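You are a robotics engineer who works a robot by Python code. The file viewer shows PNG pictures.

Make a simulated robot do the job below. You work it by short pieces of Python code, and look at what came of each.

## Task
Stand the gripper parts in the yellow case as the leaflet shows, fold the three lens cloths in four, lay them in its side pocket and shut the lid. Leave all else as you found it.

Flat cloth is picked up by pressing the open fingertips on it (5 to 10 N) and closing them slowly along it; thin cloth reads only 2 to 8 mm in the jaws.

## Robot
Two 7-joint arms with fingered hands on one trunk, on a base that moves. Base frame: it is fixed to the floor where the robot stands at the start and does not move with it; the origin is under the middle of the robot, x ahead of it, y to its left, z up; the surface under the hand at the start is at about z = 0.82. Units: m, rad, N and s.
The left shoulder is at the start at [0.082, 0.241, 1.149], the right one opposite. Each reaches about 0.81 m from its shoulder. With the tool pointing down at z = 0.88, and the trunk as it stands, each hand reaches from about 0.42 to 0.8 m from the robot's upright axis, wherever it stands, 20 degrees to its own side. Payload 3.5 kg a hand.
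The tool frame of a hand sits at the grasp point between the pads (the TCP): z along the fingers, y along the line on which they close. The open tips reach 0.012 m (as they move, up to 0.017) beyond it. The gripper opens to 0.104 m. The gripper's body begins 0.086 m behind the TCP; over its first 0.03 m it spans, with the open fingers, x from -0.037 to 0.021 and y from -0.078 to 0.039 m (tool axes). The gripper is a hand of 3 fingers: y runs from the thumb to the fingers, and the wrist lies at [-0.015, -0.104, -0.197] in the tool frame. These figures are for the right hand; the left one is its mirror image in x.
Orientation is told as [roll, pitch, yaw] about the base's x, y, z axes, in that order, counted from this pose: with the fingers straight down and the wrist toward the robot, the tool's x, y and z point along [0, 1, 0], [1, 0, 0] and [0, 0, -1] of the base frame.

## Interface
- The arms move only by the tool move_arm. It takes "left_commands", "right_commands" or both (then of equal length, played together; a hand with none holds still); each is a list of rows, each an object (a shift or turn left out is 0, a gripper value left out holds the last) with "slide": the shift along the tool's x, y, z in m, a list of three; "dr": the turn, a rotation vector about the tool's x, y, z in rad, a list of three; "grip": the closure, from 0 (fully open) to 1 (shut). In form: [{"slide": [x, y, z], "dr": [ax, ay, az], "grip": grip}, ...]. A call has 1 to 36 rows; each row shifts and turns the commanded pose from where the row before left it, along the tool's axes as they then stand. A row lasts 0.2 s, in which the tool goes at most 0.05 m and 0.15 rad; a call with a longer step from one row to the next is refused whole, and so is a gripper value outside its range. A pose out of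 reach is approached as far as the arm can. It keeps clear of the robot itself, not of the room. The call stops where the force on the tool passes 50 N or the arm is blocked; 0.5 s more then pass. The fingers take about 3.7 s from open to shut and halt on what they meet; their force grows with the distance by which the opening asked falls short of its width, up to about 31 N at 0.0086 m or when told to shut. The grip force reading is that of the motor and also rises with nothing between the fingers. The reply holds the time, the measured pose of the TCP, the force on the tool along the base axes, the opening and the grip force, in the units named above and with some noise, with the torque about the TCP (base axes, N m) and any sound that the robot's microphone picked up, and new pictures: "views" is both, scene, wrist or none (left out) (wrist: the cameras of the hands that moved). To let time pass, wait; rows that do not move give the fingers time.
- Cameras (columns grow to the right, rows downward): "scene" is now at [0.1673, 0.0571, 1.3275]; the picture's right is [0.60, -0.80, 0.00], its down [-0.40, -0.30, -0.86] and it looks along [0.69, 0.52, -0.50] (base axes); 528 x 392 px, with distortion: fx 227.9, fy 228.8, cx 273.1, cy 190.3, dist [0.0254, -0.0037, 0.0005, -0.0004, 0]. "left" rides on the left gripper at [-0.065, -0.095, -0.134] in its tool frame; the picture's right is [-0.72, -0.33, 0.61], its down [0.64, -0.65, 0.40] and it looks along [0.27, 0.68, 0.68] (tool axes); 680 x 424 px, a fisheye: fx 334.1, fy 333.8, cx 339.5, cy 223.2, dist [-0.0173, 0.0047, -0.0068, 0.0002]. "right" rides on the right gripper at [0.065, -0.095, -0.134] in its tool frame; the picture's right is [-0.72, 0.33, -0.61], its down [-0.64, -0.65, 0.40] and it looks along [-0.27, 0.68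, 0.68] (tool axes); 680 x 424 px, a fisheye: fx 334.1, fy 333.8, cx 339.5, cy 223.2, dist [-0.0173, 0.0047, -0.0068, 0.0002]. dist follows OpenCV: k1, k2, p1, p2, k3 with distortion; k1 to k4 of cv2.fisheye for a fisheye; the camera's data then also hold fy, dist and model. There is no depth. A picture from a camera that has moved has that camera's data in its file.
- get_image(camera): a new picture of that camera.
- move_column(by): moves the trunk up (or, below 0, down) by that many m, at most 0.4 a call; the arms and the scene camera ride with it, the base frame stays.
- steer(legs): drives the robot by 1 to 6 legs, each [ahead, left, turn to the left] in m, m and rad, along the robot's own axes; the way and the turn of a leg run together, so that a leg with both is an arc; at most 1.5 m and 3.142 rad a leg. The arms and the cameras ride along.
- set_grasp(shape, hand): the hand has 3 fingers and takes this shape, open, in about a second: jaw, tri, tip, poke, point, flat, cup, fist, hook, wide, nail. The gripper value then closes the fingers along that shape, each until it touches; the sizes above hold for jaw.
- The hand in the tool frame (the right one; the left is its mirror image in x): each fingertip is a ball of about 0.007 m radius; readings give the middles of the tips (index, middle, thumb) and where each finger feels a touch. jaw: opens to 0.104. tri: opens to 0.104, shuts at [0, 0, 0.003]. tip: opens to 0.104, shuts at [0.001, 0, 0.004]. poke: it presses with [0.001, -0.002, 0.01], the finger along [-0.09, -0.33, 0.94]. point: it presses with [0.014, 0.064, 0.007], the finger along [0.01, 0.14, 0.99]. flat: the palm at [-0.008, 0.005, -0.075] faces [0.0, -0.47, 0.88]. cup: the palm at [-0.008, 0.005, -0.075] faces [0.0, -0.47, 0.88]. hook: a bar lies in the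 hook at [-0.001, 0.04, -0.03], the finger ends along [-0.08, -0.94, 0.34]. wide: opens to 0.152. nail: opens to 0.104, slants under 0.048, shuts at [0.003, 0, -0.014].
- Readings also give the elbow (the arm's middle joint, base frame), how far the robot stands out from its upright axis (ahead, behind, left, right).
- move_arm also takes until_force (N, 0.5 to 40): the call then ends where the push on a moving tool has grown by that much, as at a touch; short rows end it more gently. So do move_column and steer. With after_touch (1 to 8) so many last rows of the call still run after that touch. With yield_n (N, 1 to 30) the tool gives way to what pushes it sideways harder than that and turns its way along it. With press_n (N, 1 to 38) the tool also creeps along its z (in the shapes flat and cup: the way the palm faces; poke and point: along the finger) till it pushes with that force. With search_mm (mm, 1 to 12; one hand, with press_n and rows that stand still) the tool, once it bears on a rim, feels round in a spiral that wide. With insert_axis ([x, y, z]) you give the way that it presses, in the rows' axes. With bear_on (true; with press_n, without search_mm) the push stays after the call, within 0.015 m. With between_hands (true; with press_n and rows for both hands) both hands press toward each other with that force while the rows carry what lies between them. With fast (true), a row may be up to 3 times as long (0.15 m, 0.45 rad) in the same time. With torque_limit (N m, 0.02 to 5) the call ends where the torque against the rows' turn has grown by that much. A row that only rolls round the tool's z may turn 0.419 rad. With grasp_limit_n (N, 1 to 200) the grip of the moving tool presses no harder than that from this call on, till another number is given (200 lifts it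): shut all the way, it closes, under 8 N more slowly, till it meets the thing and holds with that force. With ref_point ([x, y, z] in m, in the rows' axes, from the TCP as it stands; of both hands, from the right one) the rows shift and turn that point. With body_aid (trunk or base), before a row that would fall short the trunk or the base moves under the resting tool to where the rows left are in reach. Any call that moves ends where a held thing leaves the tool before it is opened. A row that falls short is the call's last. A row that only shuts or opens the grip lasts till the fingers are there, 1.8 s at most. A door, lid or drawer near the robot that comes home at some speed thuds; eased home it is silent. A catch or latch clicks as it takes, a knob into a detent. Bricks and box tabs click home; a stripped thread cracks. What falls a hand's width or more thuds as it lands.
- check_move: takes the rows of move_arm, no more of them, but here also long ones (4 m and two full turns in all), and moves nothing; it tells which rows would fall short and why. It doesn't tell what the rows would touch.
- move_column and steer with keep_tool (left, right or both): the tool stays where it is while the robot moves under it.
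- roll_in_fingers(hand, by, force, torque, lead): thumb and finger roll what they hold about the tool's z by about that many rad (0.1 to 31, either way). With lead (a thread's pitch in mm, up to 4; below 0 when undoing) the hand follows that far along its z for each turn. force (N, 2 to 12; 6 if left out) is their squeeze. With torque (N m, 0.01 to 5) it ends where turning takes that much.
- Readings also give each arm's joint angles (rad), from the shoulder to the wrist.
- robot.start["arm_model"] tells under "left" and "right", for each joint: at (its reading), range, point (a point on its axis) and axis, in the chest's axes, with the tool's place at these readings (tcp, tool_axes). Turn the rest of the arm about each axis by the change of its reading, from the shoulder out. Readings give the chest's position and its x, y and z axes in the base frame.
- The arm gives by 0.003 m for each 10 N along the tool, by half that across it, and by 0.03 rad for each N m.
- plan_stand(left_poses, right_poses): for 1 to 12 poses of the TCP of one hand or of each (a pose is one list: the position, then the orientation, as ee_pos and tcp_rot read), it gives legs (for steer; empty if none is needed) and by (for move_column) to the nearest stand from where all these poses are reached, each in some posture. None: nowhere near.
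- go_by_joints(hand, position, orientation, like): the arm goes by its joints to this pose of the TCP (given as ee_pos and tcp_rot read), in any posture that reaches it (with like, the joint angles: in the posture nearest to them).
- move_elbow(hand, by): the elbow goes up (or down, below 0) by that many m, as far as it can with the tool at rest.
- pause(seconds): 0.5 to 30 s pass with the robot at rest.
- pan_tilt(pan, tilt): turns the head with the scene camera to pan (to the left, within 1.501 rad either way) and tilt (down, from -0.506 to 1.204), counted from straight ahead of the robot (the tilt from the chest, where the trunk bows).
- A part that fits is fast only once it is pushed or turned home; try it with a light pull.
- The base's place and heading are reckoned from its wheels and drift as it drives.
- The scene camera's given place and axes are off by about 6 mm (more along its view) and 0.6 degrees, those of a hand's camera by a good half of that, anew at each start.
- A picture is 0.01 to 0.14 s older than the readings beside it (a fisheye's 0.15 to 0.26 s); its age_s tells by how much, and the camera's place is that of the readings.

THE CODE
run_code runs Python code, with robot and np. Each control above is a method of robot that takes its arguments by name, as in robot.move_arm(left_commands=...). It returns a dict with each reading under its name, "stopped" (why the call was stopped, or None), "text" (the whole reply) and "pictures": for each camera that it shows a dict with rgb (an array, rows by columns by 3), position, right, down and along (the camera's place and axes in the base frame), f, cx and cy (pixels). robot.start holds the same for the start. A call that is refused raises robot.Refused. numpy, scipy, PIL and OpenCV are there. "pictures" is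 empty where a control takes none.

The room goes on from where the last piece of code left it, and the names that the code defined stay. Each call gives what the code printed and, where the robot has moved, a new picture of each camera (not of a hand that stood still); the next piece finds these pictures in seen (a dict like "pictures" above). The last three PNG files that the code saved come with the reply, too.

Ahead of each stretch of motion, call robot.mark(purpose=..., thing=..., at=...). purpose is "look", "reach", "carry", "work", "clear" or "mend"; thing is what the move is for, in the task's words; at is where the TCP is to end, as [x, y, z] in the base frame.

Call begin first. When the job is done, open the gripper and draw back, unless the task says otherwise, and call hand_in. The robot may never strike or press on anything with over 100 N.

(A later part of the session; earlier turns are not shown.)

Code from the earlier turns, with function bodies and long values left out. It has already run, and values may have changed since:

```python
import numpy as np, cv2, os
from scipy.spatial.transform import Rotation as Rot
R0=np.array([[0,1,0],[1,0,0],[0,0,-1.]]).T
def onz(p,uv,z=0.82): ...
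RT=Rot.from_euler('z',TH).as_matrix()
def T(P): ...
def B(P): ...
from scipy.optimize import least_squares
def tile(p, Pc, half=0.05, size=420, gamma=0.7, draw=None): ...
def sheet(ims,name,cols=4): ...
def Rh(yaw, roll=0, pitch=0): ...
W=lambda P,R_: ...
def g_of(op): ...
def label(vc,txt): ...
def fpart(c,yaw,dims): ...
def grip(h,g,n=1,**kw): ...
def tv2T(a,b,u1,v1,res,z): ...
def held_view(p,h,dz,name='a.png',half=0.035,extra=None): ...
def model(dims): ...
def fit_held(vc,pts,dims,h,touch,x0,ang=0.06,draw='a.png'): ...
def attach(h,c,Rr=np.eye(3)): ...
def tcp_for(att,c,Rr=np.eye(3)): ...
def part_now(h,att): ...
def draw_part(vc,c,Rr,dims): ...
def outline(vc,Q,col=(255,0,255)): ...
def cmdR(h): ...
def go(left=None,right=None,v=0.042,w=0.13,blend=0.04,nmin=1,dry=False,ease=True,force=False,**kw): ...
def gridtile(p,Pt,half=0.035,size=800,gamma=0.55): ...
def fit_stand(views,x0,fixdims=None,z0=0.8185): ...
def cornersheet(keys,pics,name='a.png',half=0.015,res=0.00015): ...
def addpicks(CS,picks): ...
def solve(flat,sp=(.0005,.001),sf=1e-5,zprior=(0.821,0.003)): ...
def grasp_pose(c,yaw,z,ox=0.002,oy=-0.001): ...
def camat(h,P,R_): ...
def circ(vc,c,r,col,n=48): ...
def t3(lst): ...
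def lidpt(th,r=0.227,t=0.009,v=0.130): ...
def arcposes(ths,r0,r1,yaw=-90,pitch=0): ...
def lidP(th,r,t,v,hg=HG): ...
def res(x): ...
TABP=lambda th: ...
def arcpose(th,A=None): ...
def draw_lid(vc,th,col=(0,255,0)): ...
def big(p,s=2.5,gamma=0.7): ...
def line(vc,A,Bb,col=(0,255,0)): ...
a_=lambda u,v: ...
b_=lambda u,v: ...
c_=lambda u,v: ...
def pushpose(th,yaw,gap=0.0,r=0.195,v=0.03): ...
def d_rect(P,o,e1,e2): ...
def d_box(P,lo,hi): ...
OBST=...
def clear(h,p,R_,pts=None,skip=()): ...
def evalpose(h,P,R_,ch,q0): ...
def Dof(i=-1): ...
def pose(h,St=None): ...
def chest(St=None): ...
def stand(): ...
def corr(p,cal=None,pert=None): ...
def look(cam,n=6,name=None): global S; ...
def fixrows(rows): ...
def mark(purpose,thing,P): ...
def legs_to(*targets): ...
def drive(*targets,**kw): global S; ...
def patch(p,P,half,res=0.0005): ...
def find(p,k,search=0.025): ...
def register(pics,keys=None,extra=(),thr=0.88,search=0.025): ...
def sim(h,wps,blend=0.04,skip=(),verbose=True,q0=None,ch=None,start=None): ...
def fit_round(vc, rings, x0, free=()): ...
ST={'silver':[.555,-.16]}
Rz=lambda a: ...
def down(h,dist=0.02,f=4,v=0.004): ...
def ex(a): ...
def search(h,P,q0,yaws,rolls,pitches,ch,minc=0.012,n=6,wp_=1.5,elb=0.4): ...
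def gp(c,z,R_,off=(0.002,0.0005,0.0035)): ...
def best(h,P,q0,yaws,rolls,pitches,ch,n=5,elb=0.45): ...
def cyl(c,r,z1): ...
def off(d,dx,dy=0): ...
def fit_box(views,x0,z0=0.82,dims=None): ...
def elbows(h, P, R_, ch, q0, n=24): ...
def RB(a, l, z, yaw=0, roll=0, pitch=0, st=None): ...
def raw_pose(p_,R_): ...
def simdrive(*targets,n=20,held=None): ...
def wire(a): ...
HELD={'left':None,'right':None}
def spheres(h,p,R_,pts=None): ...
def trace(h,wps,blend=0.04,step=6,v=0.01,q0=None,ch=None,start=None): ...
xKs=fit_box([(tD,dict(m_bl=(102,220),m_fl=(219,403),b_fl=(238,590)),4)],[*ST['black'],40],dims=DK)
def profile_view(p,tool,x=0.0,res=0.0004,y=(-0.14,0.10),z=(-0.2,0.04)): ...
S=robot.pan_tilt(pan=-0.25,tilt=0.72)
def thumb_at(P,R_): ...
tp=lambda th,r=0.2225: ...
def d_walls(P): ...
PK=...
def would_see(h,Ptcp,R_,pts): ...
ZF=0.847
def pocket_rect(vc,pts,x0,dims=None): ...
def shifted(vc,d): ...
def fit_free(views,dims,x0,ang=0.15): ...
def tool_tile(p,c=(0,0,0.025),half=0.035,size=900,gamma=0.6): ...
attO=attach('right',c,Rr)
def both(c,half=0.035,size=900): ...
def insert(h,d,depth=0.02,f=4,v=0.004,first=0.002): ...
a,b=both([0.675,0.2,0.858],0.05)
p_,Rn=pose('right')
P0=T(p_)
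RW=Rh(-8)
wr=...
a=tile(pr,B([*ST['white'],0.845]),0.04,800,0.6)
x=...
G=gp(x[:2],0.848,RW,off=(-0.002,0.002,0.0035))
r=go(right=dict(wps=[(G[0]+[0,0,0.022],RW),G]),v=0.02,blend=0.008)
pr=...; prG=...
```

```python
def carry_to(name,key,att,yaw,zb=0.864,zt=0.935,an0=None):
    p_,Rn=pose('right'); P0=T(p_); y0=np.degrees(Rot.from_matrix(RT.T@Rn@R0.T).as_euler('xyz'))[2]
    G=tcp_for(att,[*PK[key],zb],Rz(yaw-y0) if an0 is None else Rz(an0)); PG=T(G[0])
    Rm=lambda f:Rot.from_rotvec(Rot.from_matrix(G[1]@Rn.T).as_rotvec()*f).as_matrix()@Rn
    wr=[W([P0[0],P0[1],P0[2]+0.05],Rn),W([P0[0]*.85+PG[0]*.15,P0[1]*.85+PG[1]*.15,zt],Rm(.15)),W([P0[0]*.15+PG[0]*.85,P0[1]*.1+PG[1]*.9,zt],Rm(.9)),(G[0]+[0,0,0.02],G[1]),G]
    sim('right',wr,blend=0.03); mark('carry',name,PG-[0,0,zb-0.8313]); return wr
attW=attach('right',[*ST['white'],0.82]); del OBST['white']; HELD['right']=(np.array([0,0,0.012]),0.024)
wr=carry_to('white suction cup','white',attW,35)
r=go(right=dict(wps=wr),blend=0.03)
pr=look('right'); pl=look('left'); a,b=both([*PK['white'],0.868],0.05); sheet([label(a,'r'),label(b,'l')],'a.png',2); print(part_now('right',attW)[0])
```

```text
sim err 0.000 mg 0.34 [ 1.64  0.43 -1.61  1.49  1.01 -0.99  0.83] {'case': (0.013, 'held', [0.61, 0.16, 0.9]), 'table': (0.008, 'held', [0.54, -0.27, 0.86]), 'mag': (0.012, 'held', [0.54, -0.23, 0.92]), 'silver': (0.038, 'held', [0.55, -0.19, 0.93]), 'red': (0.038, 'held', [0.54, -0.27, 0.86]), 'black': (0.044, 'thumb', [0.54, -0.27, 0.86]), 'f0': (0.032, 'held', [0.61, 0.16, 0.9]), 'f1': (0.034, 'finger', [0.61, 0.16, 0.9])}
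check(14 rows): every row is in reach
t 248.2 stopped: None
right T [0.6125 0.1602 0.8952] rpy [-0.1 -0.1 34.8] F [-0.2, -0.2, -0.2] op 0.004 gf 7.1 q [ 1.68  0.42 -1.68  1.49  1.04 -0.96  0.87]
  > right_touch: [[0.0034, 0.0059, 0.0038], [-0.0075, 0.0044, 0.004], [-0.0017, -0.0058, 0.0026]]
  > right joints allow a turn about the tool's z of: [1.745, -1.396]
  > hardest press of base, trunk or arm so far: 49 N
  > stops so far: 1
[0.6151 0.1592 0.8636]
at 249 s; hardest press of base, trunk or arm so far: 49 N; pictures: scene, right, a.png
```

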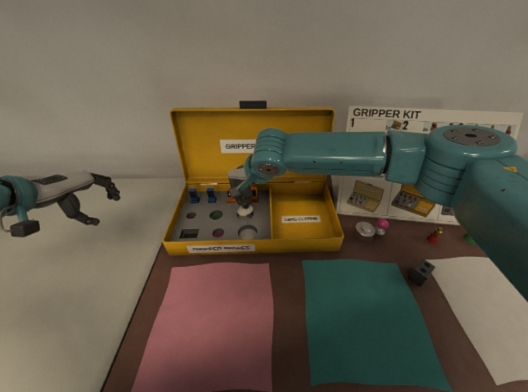

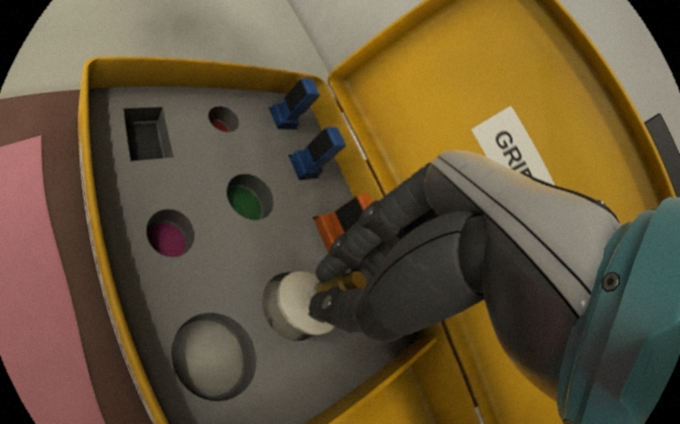

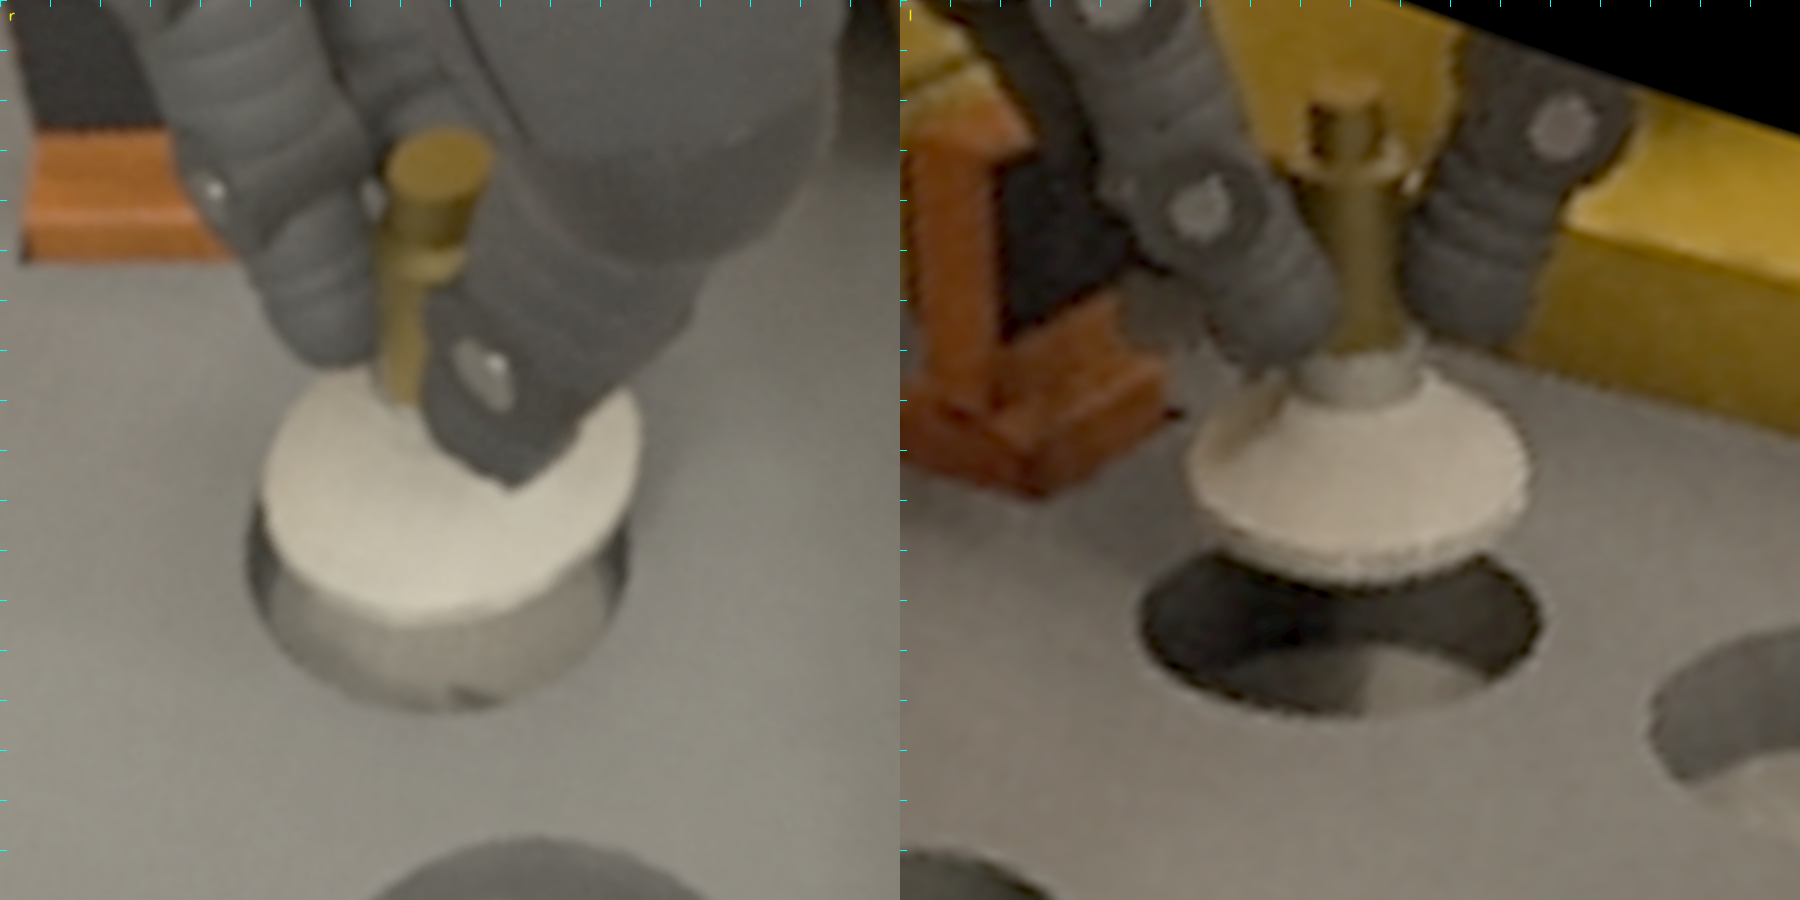

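```python
def pocket_round(vc,pts,x0):
    P=T(onz(vc,np.array(pts,float),ZF))[:,:2]
    s=least_squares(lambda x:(np.linalg.norm(P-x[:2],axis=1)-x[2])*1000,x0,x_scale=.001); print('pocket',s.x.round(4),'res',np.abs(s.fun).max().round(2)); return s.x
def round_pose(a,b,ka,kb,base,top,hb=0.003):
    b2=shifted(b,ka[:2]-kb[:2])
    Xb,e1=t3([(a,base[0]),(b2,base[1])]); Xt,e2=t3([(a,top[0]),(b2,top[1])]); ax=(Xt-Xb)/np.linalg.norm(Xt-Xb)
    rv=np.cross([0,0,1.],ax); Rr=Rot.from_rotvec(rv).as_matrix(); c=Xb-ax*hb
    print('base',c.round(4),e1,'top',Xt,e2,'tilt',np.degrees(rv).round(1),'len',np.linalg.norm(Xt-c).round(4),'TCP',T(pose('right')[0]).round(4)); return c,Rr
ka=pocket_round(a,[(247,560),(630,555),(440,714),(300,668),(578,666)],[.6156,.159,.023])
kb=pocket_round(b,[(240,618),(643,622),(440,717),(300,690),(585,688)],[.6156,.159,.023])
c,Rr=round_pose(a,b,ka,kb,[(453,461),(459,465)],[(440,163),(446,88)])
```

```text
pocket [0.6169 0.1601 0.0231] res 0.17
pocket [0.6164 0.1593 0.0229] res 0.05
base [0.6155 0.1583 0.8627] [0.0, 0.0] top [0.6167 0.1596 0.9106] [0.0002, 0.0002] tilt [-1.5  1.4  0. ] len 0.0479 TCP [0.6124 0.1602 0.8953]
at 249 s; hardest press of base, trunk or arm so far: 49 N; pictures: none, as the robot has not moved
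```

```python
def align(att,k,Rr=np.eye(3),z=0.8502,half=0.035):
    global pr,pl,a,b
    G=tcp_for(att,[k[0],k[1],z],Rr); go(right=dict(wps=[G]),v=0.012,blend=0.003)
    pr=look('right'); pl=look('left'); a,b=both([k[0],k[1],0.856],half); sheet([label(a,'r'),label(b,'l')],'a.png',2)
    c=part_now('right',att)[0]; print('part',c.round(4),'to go',(k[:2]-c[:2]).round(4)); return k[:2]-c[:2]
attW=attach('right',c,Rr); d=align(attW,ka)
```

```text
check(2 rows): every row is in reach
t 249.3 stopped: None
right T [0.6136 0.16   0.8828] rpy [ 0.5 -2.3 35.1] F [0.0, 0.1, 0.2] op 0.004 gf 7.1 q [ 1.65  0.44 -1.68  1.51  0.97 -0.92  0.9 ]
  > right_touch: [[0.0031, 0.0048, 0.0054], [-0.0066, 0.0042, 0.0036], [-0.0008, -0.0064, 0.0022]]
  > right joints allow a turn about the tool's z of: [1.745, -1.396]
  > hardest press of base, trunk or arm so far: 49 N
  > stops so far: 1
part [0.6171 0.1594 0.8503] to go [-0.0002  0.0007]
at 250 s; hardest press of base, trunk or arm so far: 49 N; pictures: scene, right, a.png
```

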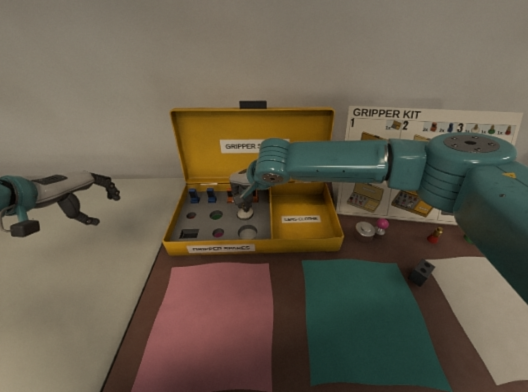

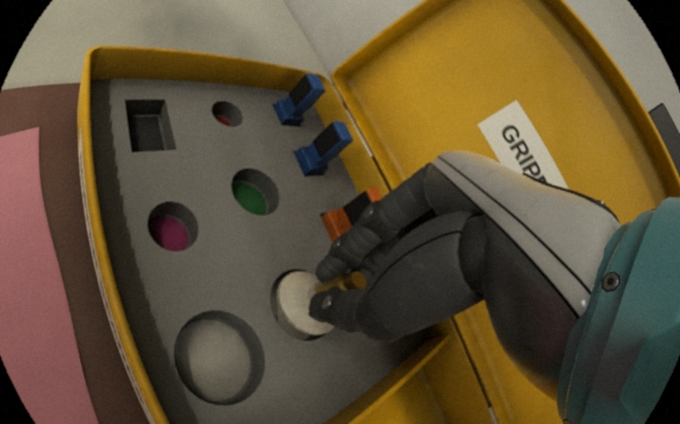

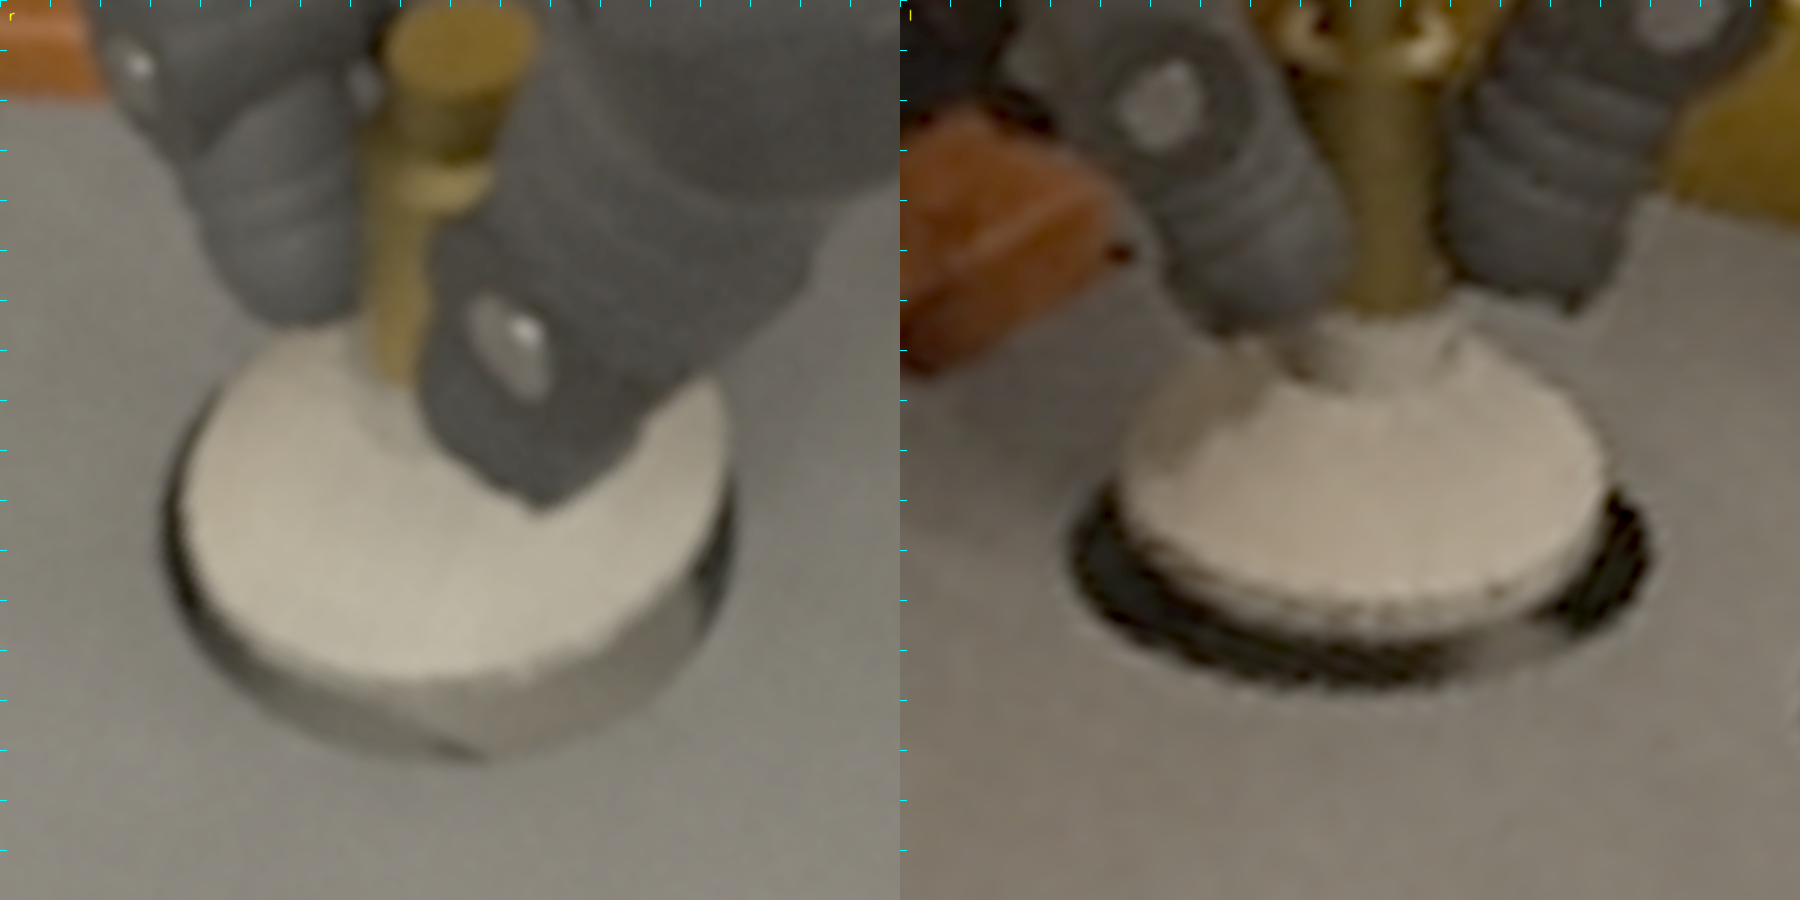

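```python
insert('right',(0.0,0.0005),0.0205,f=3.5); print(part_now('right',attW)[0])
pr=look('right'); pl=look('left'); a,b=both([*ka[:2],0.856],0.045); sheet([a,b],'a.png',2)
```

```text
check(6 rows): every row is in reach
t 251.3 stopped: None
right T [0.6133 0.1617 0.8635] rpy [ 0.5 -2.3 35.1] F [-0.1, -0.4, 1.6] op 0.004 gf 6.7 q [ 1.61  0.43 -1.69  1.49  0.93 -0.89  0.92]
  > right_touch: [[0.003, 0.0052, 0.0039], [-0.007, 0.0049, 0.0038], [-0.0016, -0.0066, 0.0025]]
  > right joints allow a turn about the tool's z of: [1.745, -1.396]
  > hardest press of base, trunk or arm so far: 49 N
  > stops so far: 1
[0.6172 0.1609 0.8309]
at 252 s; hardest press of base, trunk or arm so far: 49 N; pictures: scene, right, a.png
```

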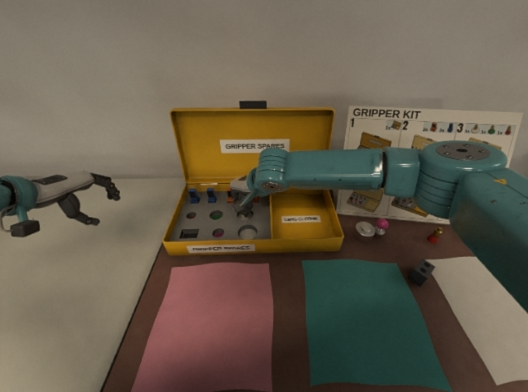

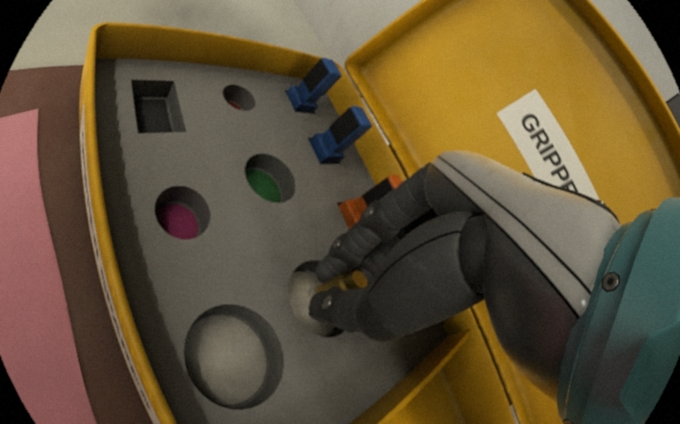

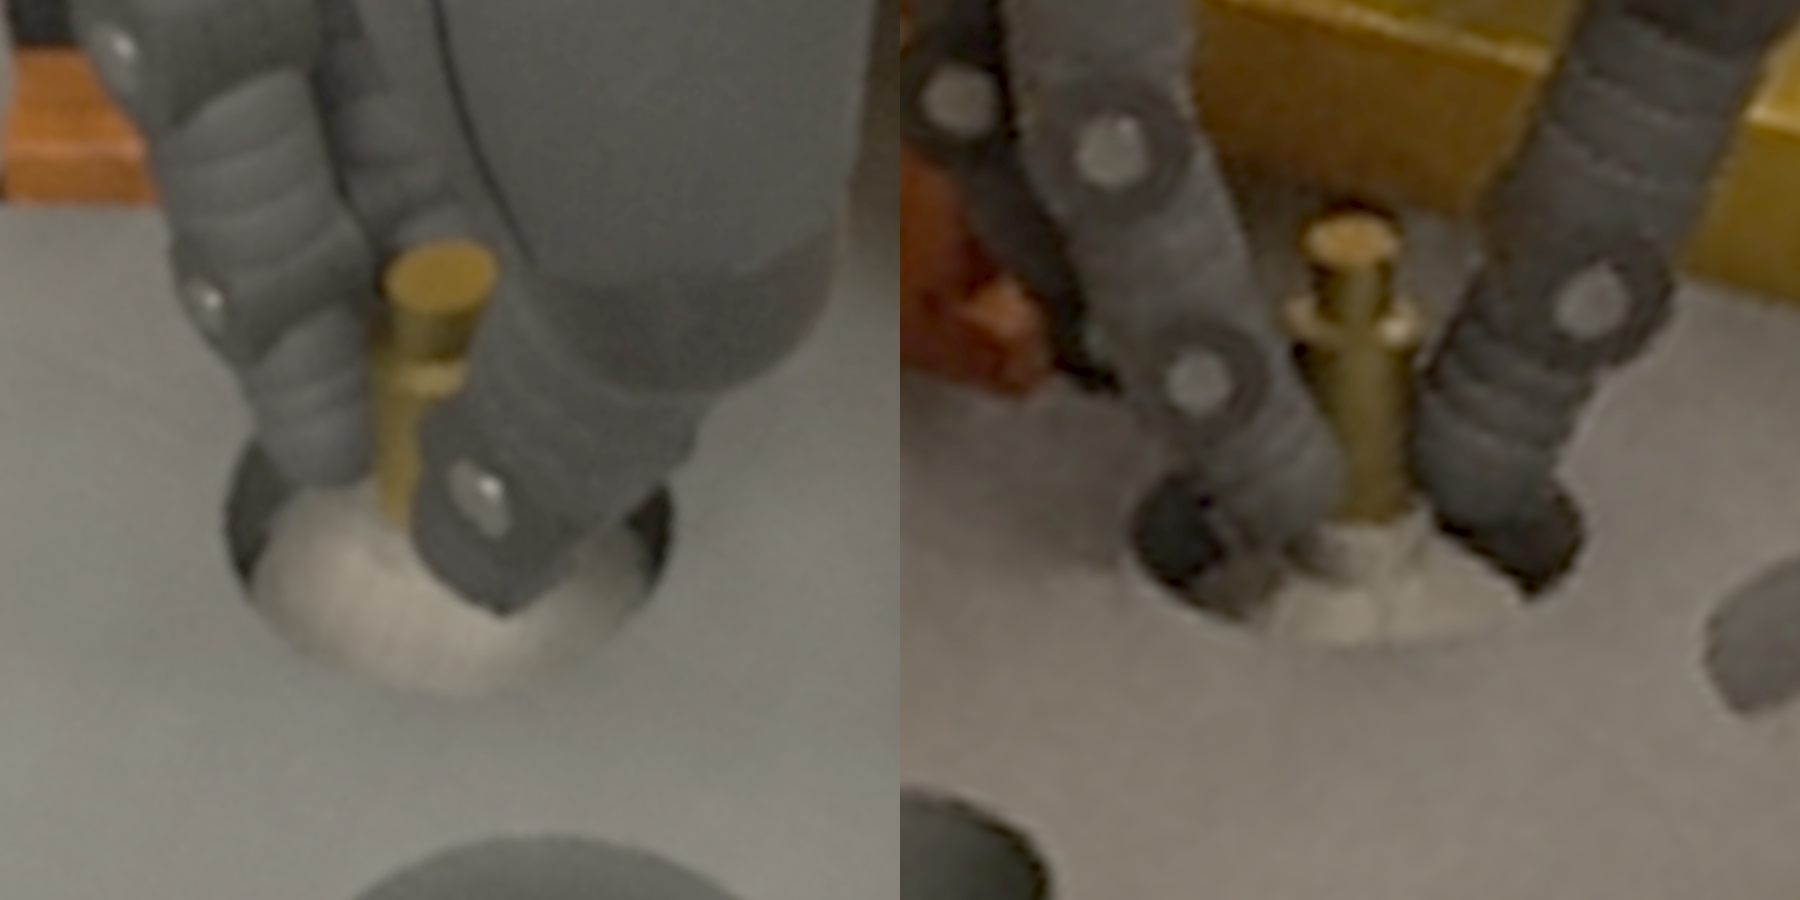

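```python
def release_and_reach(prev,name,c,yaw,zh=0.888,op_rel=0.026,op=0.036,zt=0.94,ztip=0.853,via=None):
    global pr,a
    mark('clear',prev,T(pose('right')[0])+[0,0,.05])
    grip('right',g_of(op_rel)); HELD['right']=None
    p_,Rn=pose('right'); P0=T(p_); Rg=Rh(yaw); Rm=lambda f:Rot.from_rotvec(Rot.from_matrix(Rg@Rn.T).as_rotvec()*f).as_matrix()@Rn
    wr=[W([P0[0],P0[1],P0[2]+0.05],Rn),W([P0[0]*.85+c[0]*.15,P0[1]*.88+c[1]*.12,zt],Rm(.1))]+(via or [])+[W([P0[0]*.1+c[0]*.9,P0[1]*.12+c[1]*.88,zt],Rm(.9)),W([c[0],c[1],zh+0.025],Rg),W([c[0],c[1],zh],Rg)]
    sim('right',wr,blend=0.025); mark('reach',name,[c[0],c[1],ztip])
    r=go(right=dict(wps=wr,grip=g_of(op),gfrom=0.3),blend=0.025); print('elbow',T(np.array(S['right_elbow'])))
    pr=look('right'); a=tile(pr,B([c[0],c[1],0.845]),0.04,800,0.6); pl_=look('left')
    sheet([label(a,'r'),tile(pl_,B([0.6,0.22,0.855]),0.11,800,0.6)],'a.png',2); return Rg
OBST['white']=cyl(ka[:2],0.009,0.879); ST['green']=np.array([0.5355,-0.434])
RG=release_and_reach('white suction cup','green suction cup',ST['green'],-28)
```

```text
t 253.2 stopped: None
right T [0.6131 0.1616 0.8626] rpy [ 0.5 -2.3 35.1] F [0.2, -0.2, 0.5] op 0.0244 gf 0.0 q [ 1.61  0.43 -1.69  1.49  0.93 -0.89  0.92]
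  > left_mean force: [0.62, 1.35, 0.65]
  > right_mean force: [0.17, -0.23, 1.13]
  > right joints allow a turn about the tool's z of: [1.745, -1.396]
  > hardest press of base, trunk or arm so far: 49 N
  > stops so far: 1
sim err 0.000 mg 0.39 [ 1.72  1.76 -1.77  1.78  1.   -0.91  0.96] {'case': (0.034, 'finger', [0.61, 0.16, 0.87]), 'green': (0.027, 'finger', [0.54, -0.43, 0.89]), 'f0': (0.028, 'finger', [0.61, 0.16, 0.87]), 'f1': (0.027, 'finger', [0.61, 0.16, 0.87]), 'white': (0.004, 'finger', [0.61, 0.16, 0.87])}
check(18 rows): every row is in reach
t 257.2 stopped: None
right T [ 0.5361 -0.435   0.8875] rpy [ -0.2  -0.2 -28.2] F [0.0, -0.2, 0.2] op 0.0338 gf 0.1 q [ 1.72  1.76 -1.77  1.78  0.99 -0.92  0.97]
  > right joints allow a turn about the tool's z of: [2.443, -1.92]
  > hardest press of base, trunk or arm so far: 49 N
  > stops so far: 1
elbow [ 0.1494 -0.4316  1.147 ]
at 258 s; hardest press of base, trunk or arm so far: 49 N; pictures: scene, right, a.png
```

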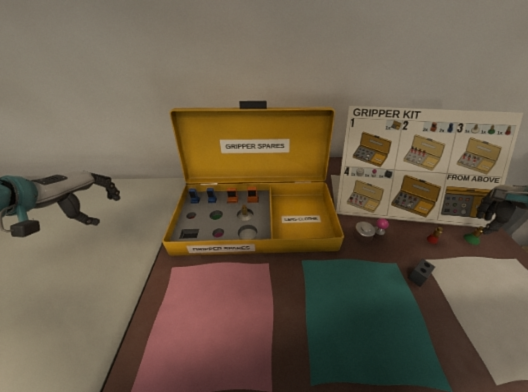

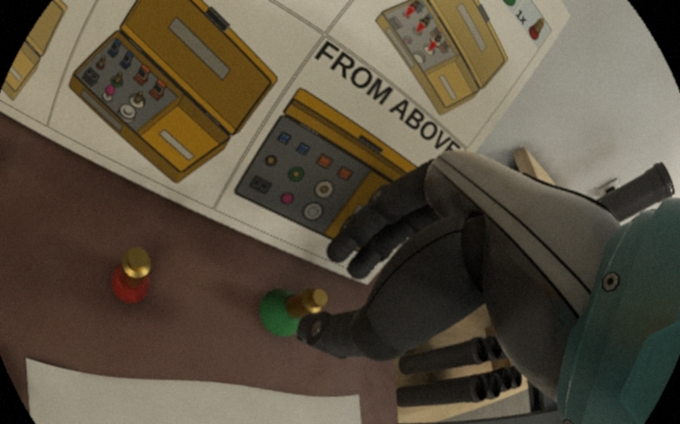

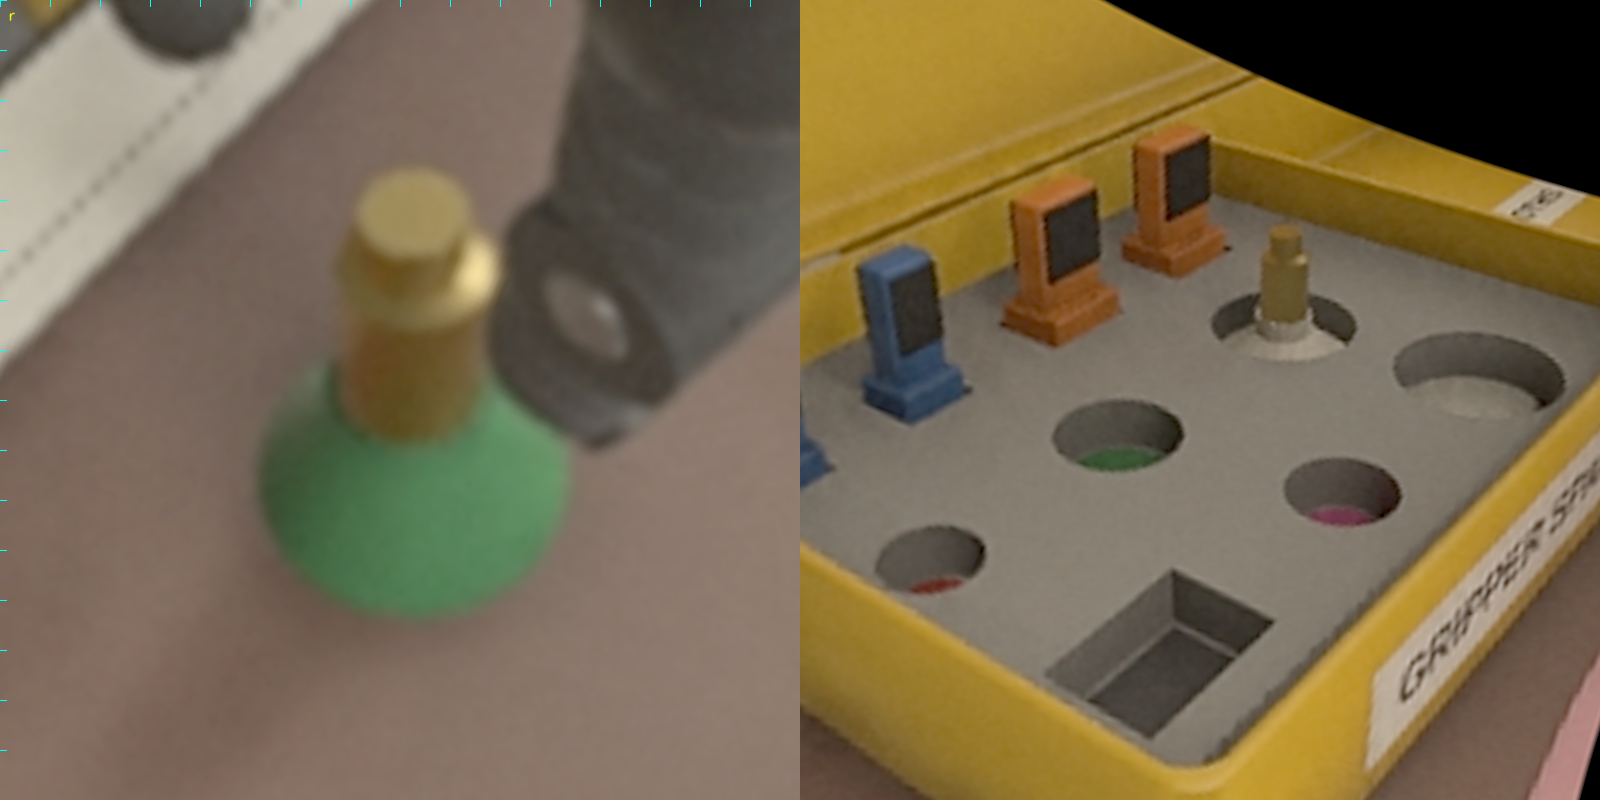

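```python
def pick(c,R_,ztip,force,off=(-0.002,0.002,0.0035)):
    global pr,prG
    G=gp(c,ztip,R_,off=off); r=go(right=dict(wps=[(G[0]+[0,0,0.022],R_),G]),v=0.02,blend=0.008)
    if not r or r['stopped']: return False
    grip('right',1.0,grasp_limit_n=force); pr=look('right'); prG=pr; held_view(pr,'right',0.012,half=0.04,name='b.png')
    t=S.get('right_touch') or []; print(t,S['right_opening']); return len([x for x in t if x is not None])==3
x=fit_round(a,[(0.017,0.8215,[(257,480),(572,482),(415,620),(305,580),(527,580)]),(0,0.8668,[(413,213)])],ST['green'],free=[('r',0),('z',1)])
ST['green']=x[:2]
if pick(x[:2],RG,0.849,7):
    attG=attach('right',[*x[:2],0.82]); del OBST['green']; HELD['right']=(np.array([0,0,0.014]),0.02)
    wr=carry_to('green suction cup','green',attG,35,zt=0.942)
    r=go(right=dict(wps=wr),blend=0.03)
    pr=look('right'); pl=look('left'); a,b=both([*PK['green'],0.868],0.05); sheet([label(a,'r'),label(b,'l')],'a.png',2); print(part_now('right',attG)[0])
```

```text
[ 0.5363 -0.4392  0.0174  0.8685] res mm [-0.1  0.1  0.1 -0.2  0.1  0.3  0.1]
check(2 rows): every row is in reach
t 258.5 stopped: None
right T [ 0.5355 -0.4357  0.8527] rpy [ -0.    0.4 -28.2] F [0.0, -0.3, 0.3] op 0.0338 gf 0.1 q [ 1.66  1.72 -1.84  1.74  0.94 -0.81  1.04]
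  > right joints allow a turn about the tool's z of: [2.443, -0.349]
  > hardest press of base, trunk or arm so far: 49 N
  > stops so far: 1
t 260.2 stopped: None
right T [ 0.5354 -0.4356  0.8531] rpy [ -0.    0.4 -28.2] F [-0.3, 0.0, 0.2] op 0.0053 gf 5.0 q [ 1.66  1.72 -1.83  1.74  0.94 -0.81  1.04]
  > left_mean force: [0.72, 1.27, 0.99]
  > right_mean force: [-0.03, -0.14, 0.49]
  > right_touch: [[0.0019, 0.0046, 0.004], [-0.0077, 0.0077, 0.0049], [-0.0008, -0.0061, 0.0035]]
  > right joints allow a turn about the tool's z of: [2.443, -0.349]
  > hardest press of base, trunk or arm so far: 49 N
  > stops so far: 1
[[0.0012, 0.0052, 0.0039], [-0.0078, 0.0056, 0.0037], [0.0, -0.0059, 0.0023]] 0.0048
sim err 0.000 mg 0.39 [ 1.66  0.15 -1.63  1.21  1.06 -0.99  0.83] {'leaflet': (0.033, 'held', [0.54, -0.44, 0.86]), 'gusset': (0.033, 'held', [0.54, -0.44, 0.86]), 'case': (0.016, 'held', [0.61, 0.24, 0.9]), 'table': (0.011, 'held', [0.54, -0.44, 0.86]), 'mag': (0.029, 'held', [0.56, -0.22, 0.94]), 'red': (0.032, 'held', [0.54, -0.37, 0.93]), 'f1': (0.043, 'held', [0.61, 0.23, 0.92]), 'f2': (0.032, 'finger', [0.61, 0.24, 0.9]), 'white': (0.028, 'held', [0.6, 0.18, 0.94])}
check(20 rows): every row is in reach
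t 265.2 stopped: None
right T [0.6121 0.2395 0.8962] rpy [ 0.   0.3 35.2] F [-0.3, -0.5, -0.2] op 0.0042 gf 4.4 q [ 1.66  0.16 -1.64  1.21  1.06 -0.99  0.82]
  > right_touch: [[0.0025, 0.0045, 0.0047], [-0.0073, 0.0055, 0.0036], [-0.0005, -0.0052, 0.003]]
  > right joints allow a turn about the tool's z of: [1.222, -1.047]
  > hardest press of base, trunk or arm so far: 49 N
  > stops so far: 1
[0.6158 0.2394 0.8639]
at 266 s; hardest press of base, trunk or arm so far: 49 N; pictures: scene, right, b.png, a.png
```

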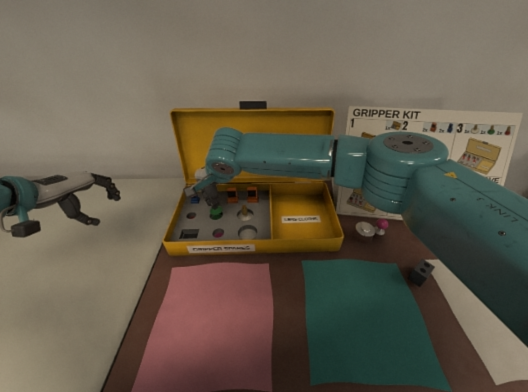

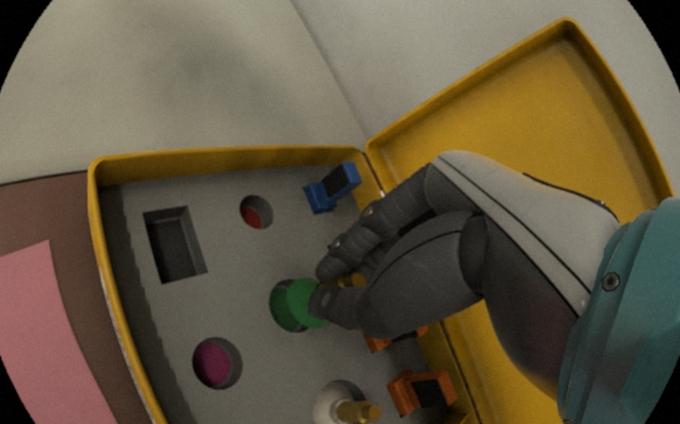

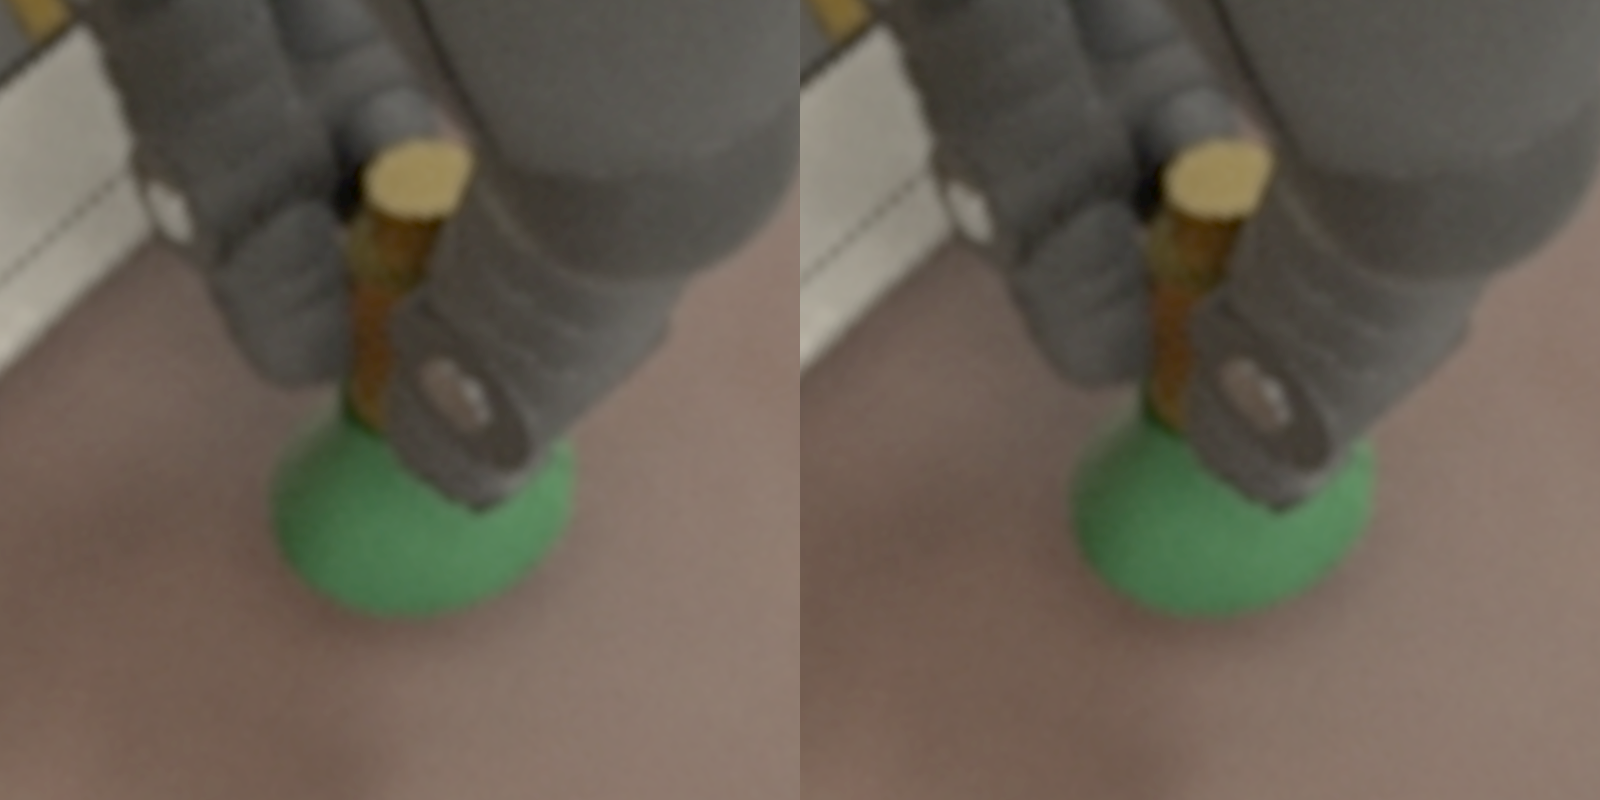

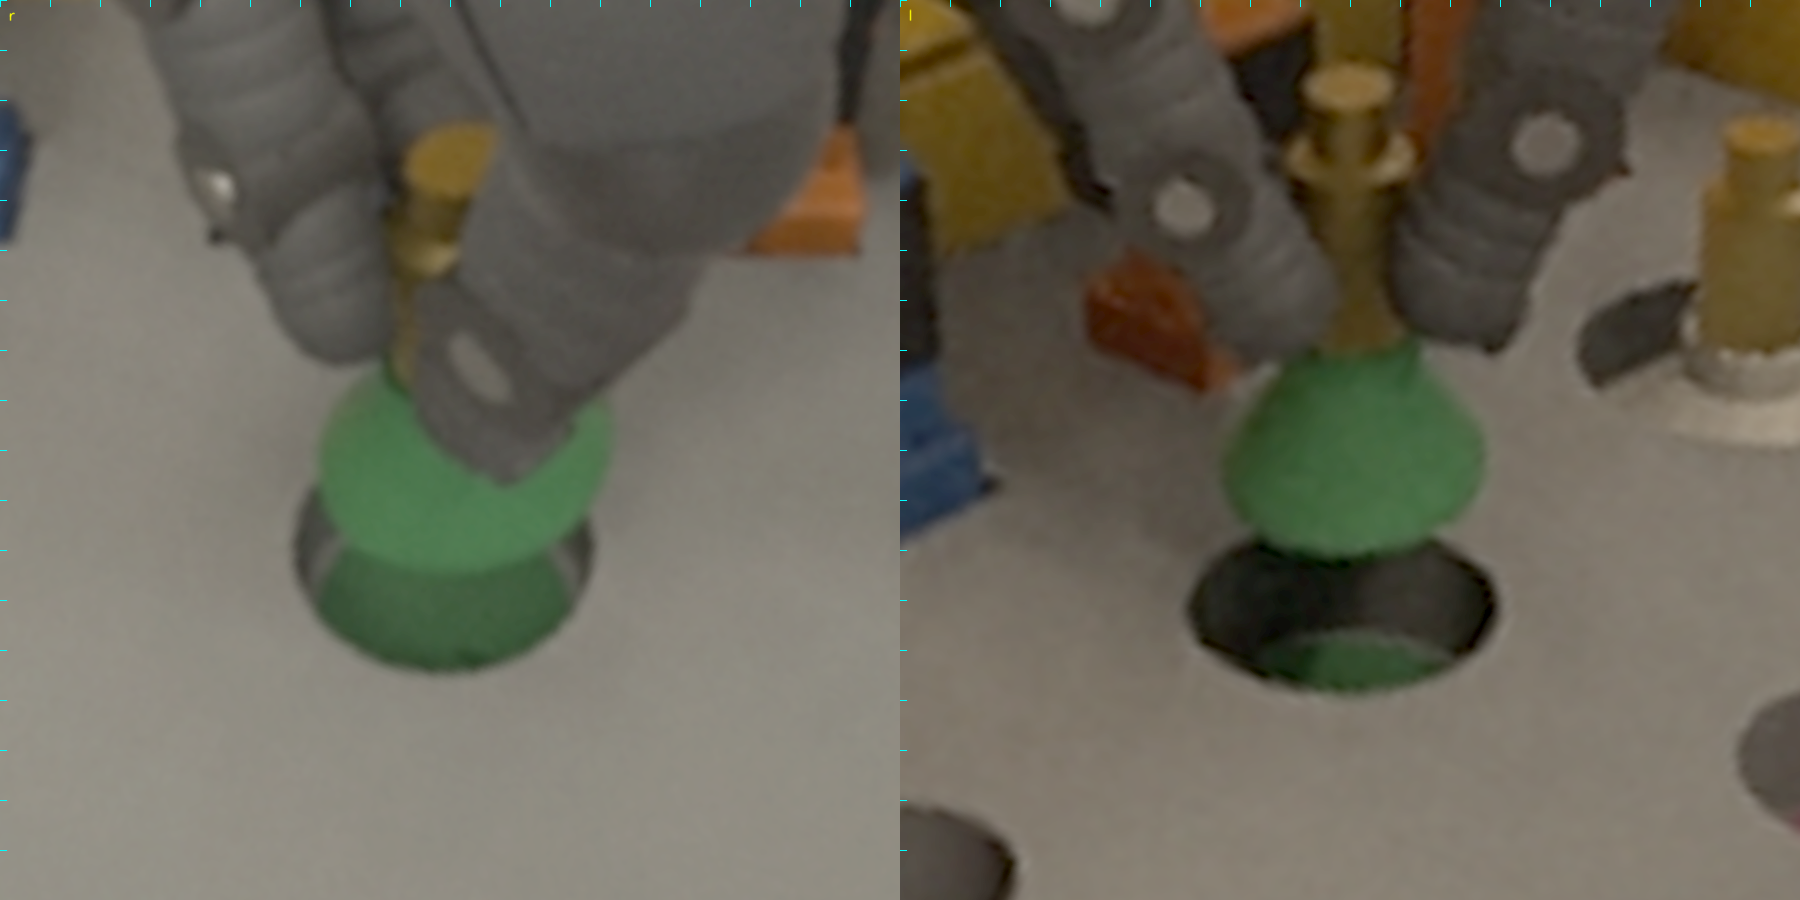

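```python
ka=pocket_round(a,[(293,547),(596,547),(445,676),(335,634),(556,634)],[.6156,.24,.018])
kb=pocket_round(b,[(286,610),(600,608),(445,698),(345,678),(548,676)],[.6156,.24,.018])
c,Rr=round_pose(a,b,ka,kb,[(466,452),(454,464)],[(457,158),(449,87)],hb=0.002)
attG=attach('right',c,Rr); d=align(attG,ka,half=0.03)
```

```text
pocket [0.6169 0.2402 0.0183] res 0.15
pocket [0.6159 0.24   0.018 ] res 0.1
base [0.6174 0.2376 0.8628] [0.0, 0.0] top [0.6172 0.2389 0.9112] [0.0, 0.0] tilt [-1.5 -0.2  0. ] len 0.0484 TCP [0.6121 0.24   0.8969]
check(2 rows): every row is in reach
t 266.5 stopped: None
right T [0.6111 0.2411 0.8847] rpy [ 1.4 -0.3 34.8] F [-0.1, -0.1, -0.3] op 0.0044 gf 5.0 q [ 1.63  0.16 -1.64  1.22  1.04 -0.95  0.84]
  > right_touch: [[0.0019, 0.0056, 0.0045], [-0.0083, 0.0062, 0.0026], [-0.0009, -0.005, 0.0033]]
  > right joints allow a turn about the tool's z of: [1.222, -1.047]
  > hardest press of base, trunk or arm so far: 49 N
  > stops so far: 1
part [0.6167 0.2396 0.8501] to go [0.0002 0.0006]
at 267 s; hardest press of base, trunk or arm so far: 49 N; pictures: scene, right, a.png
```

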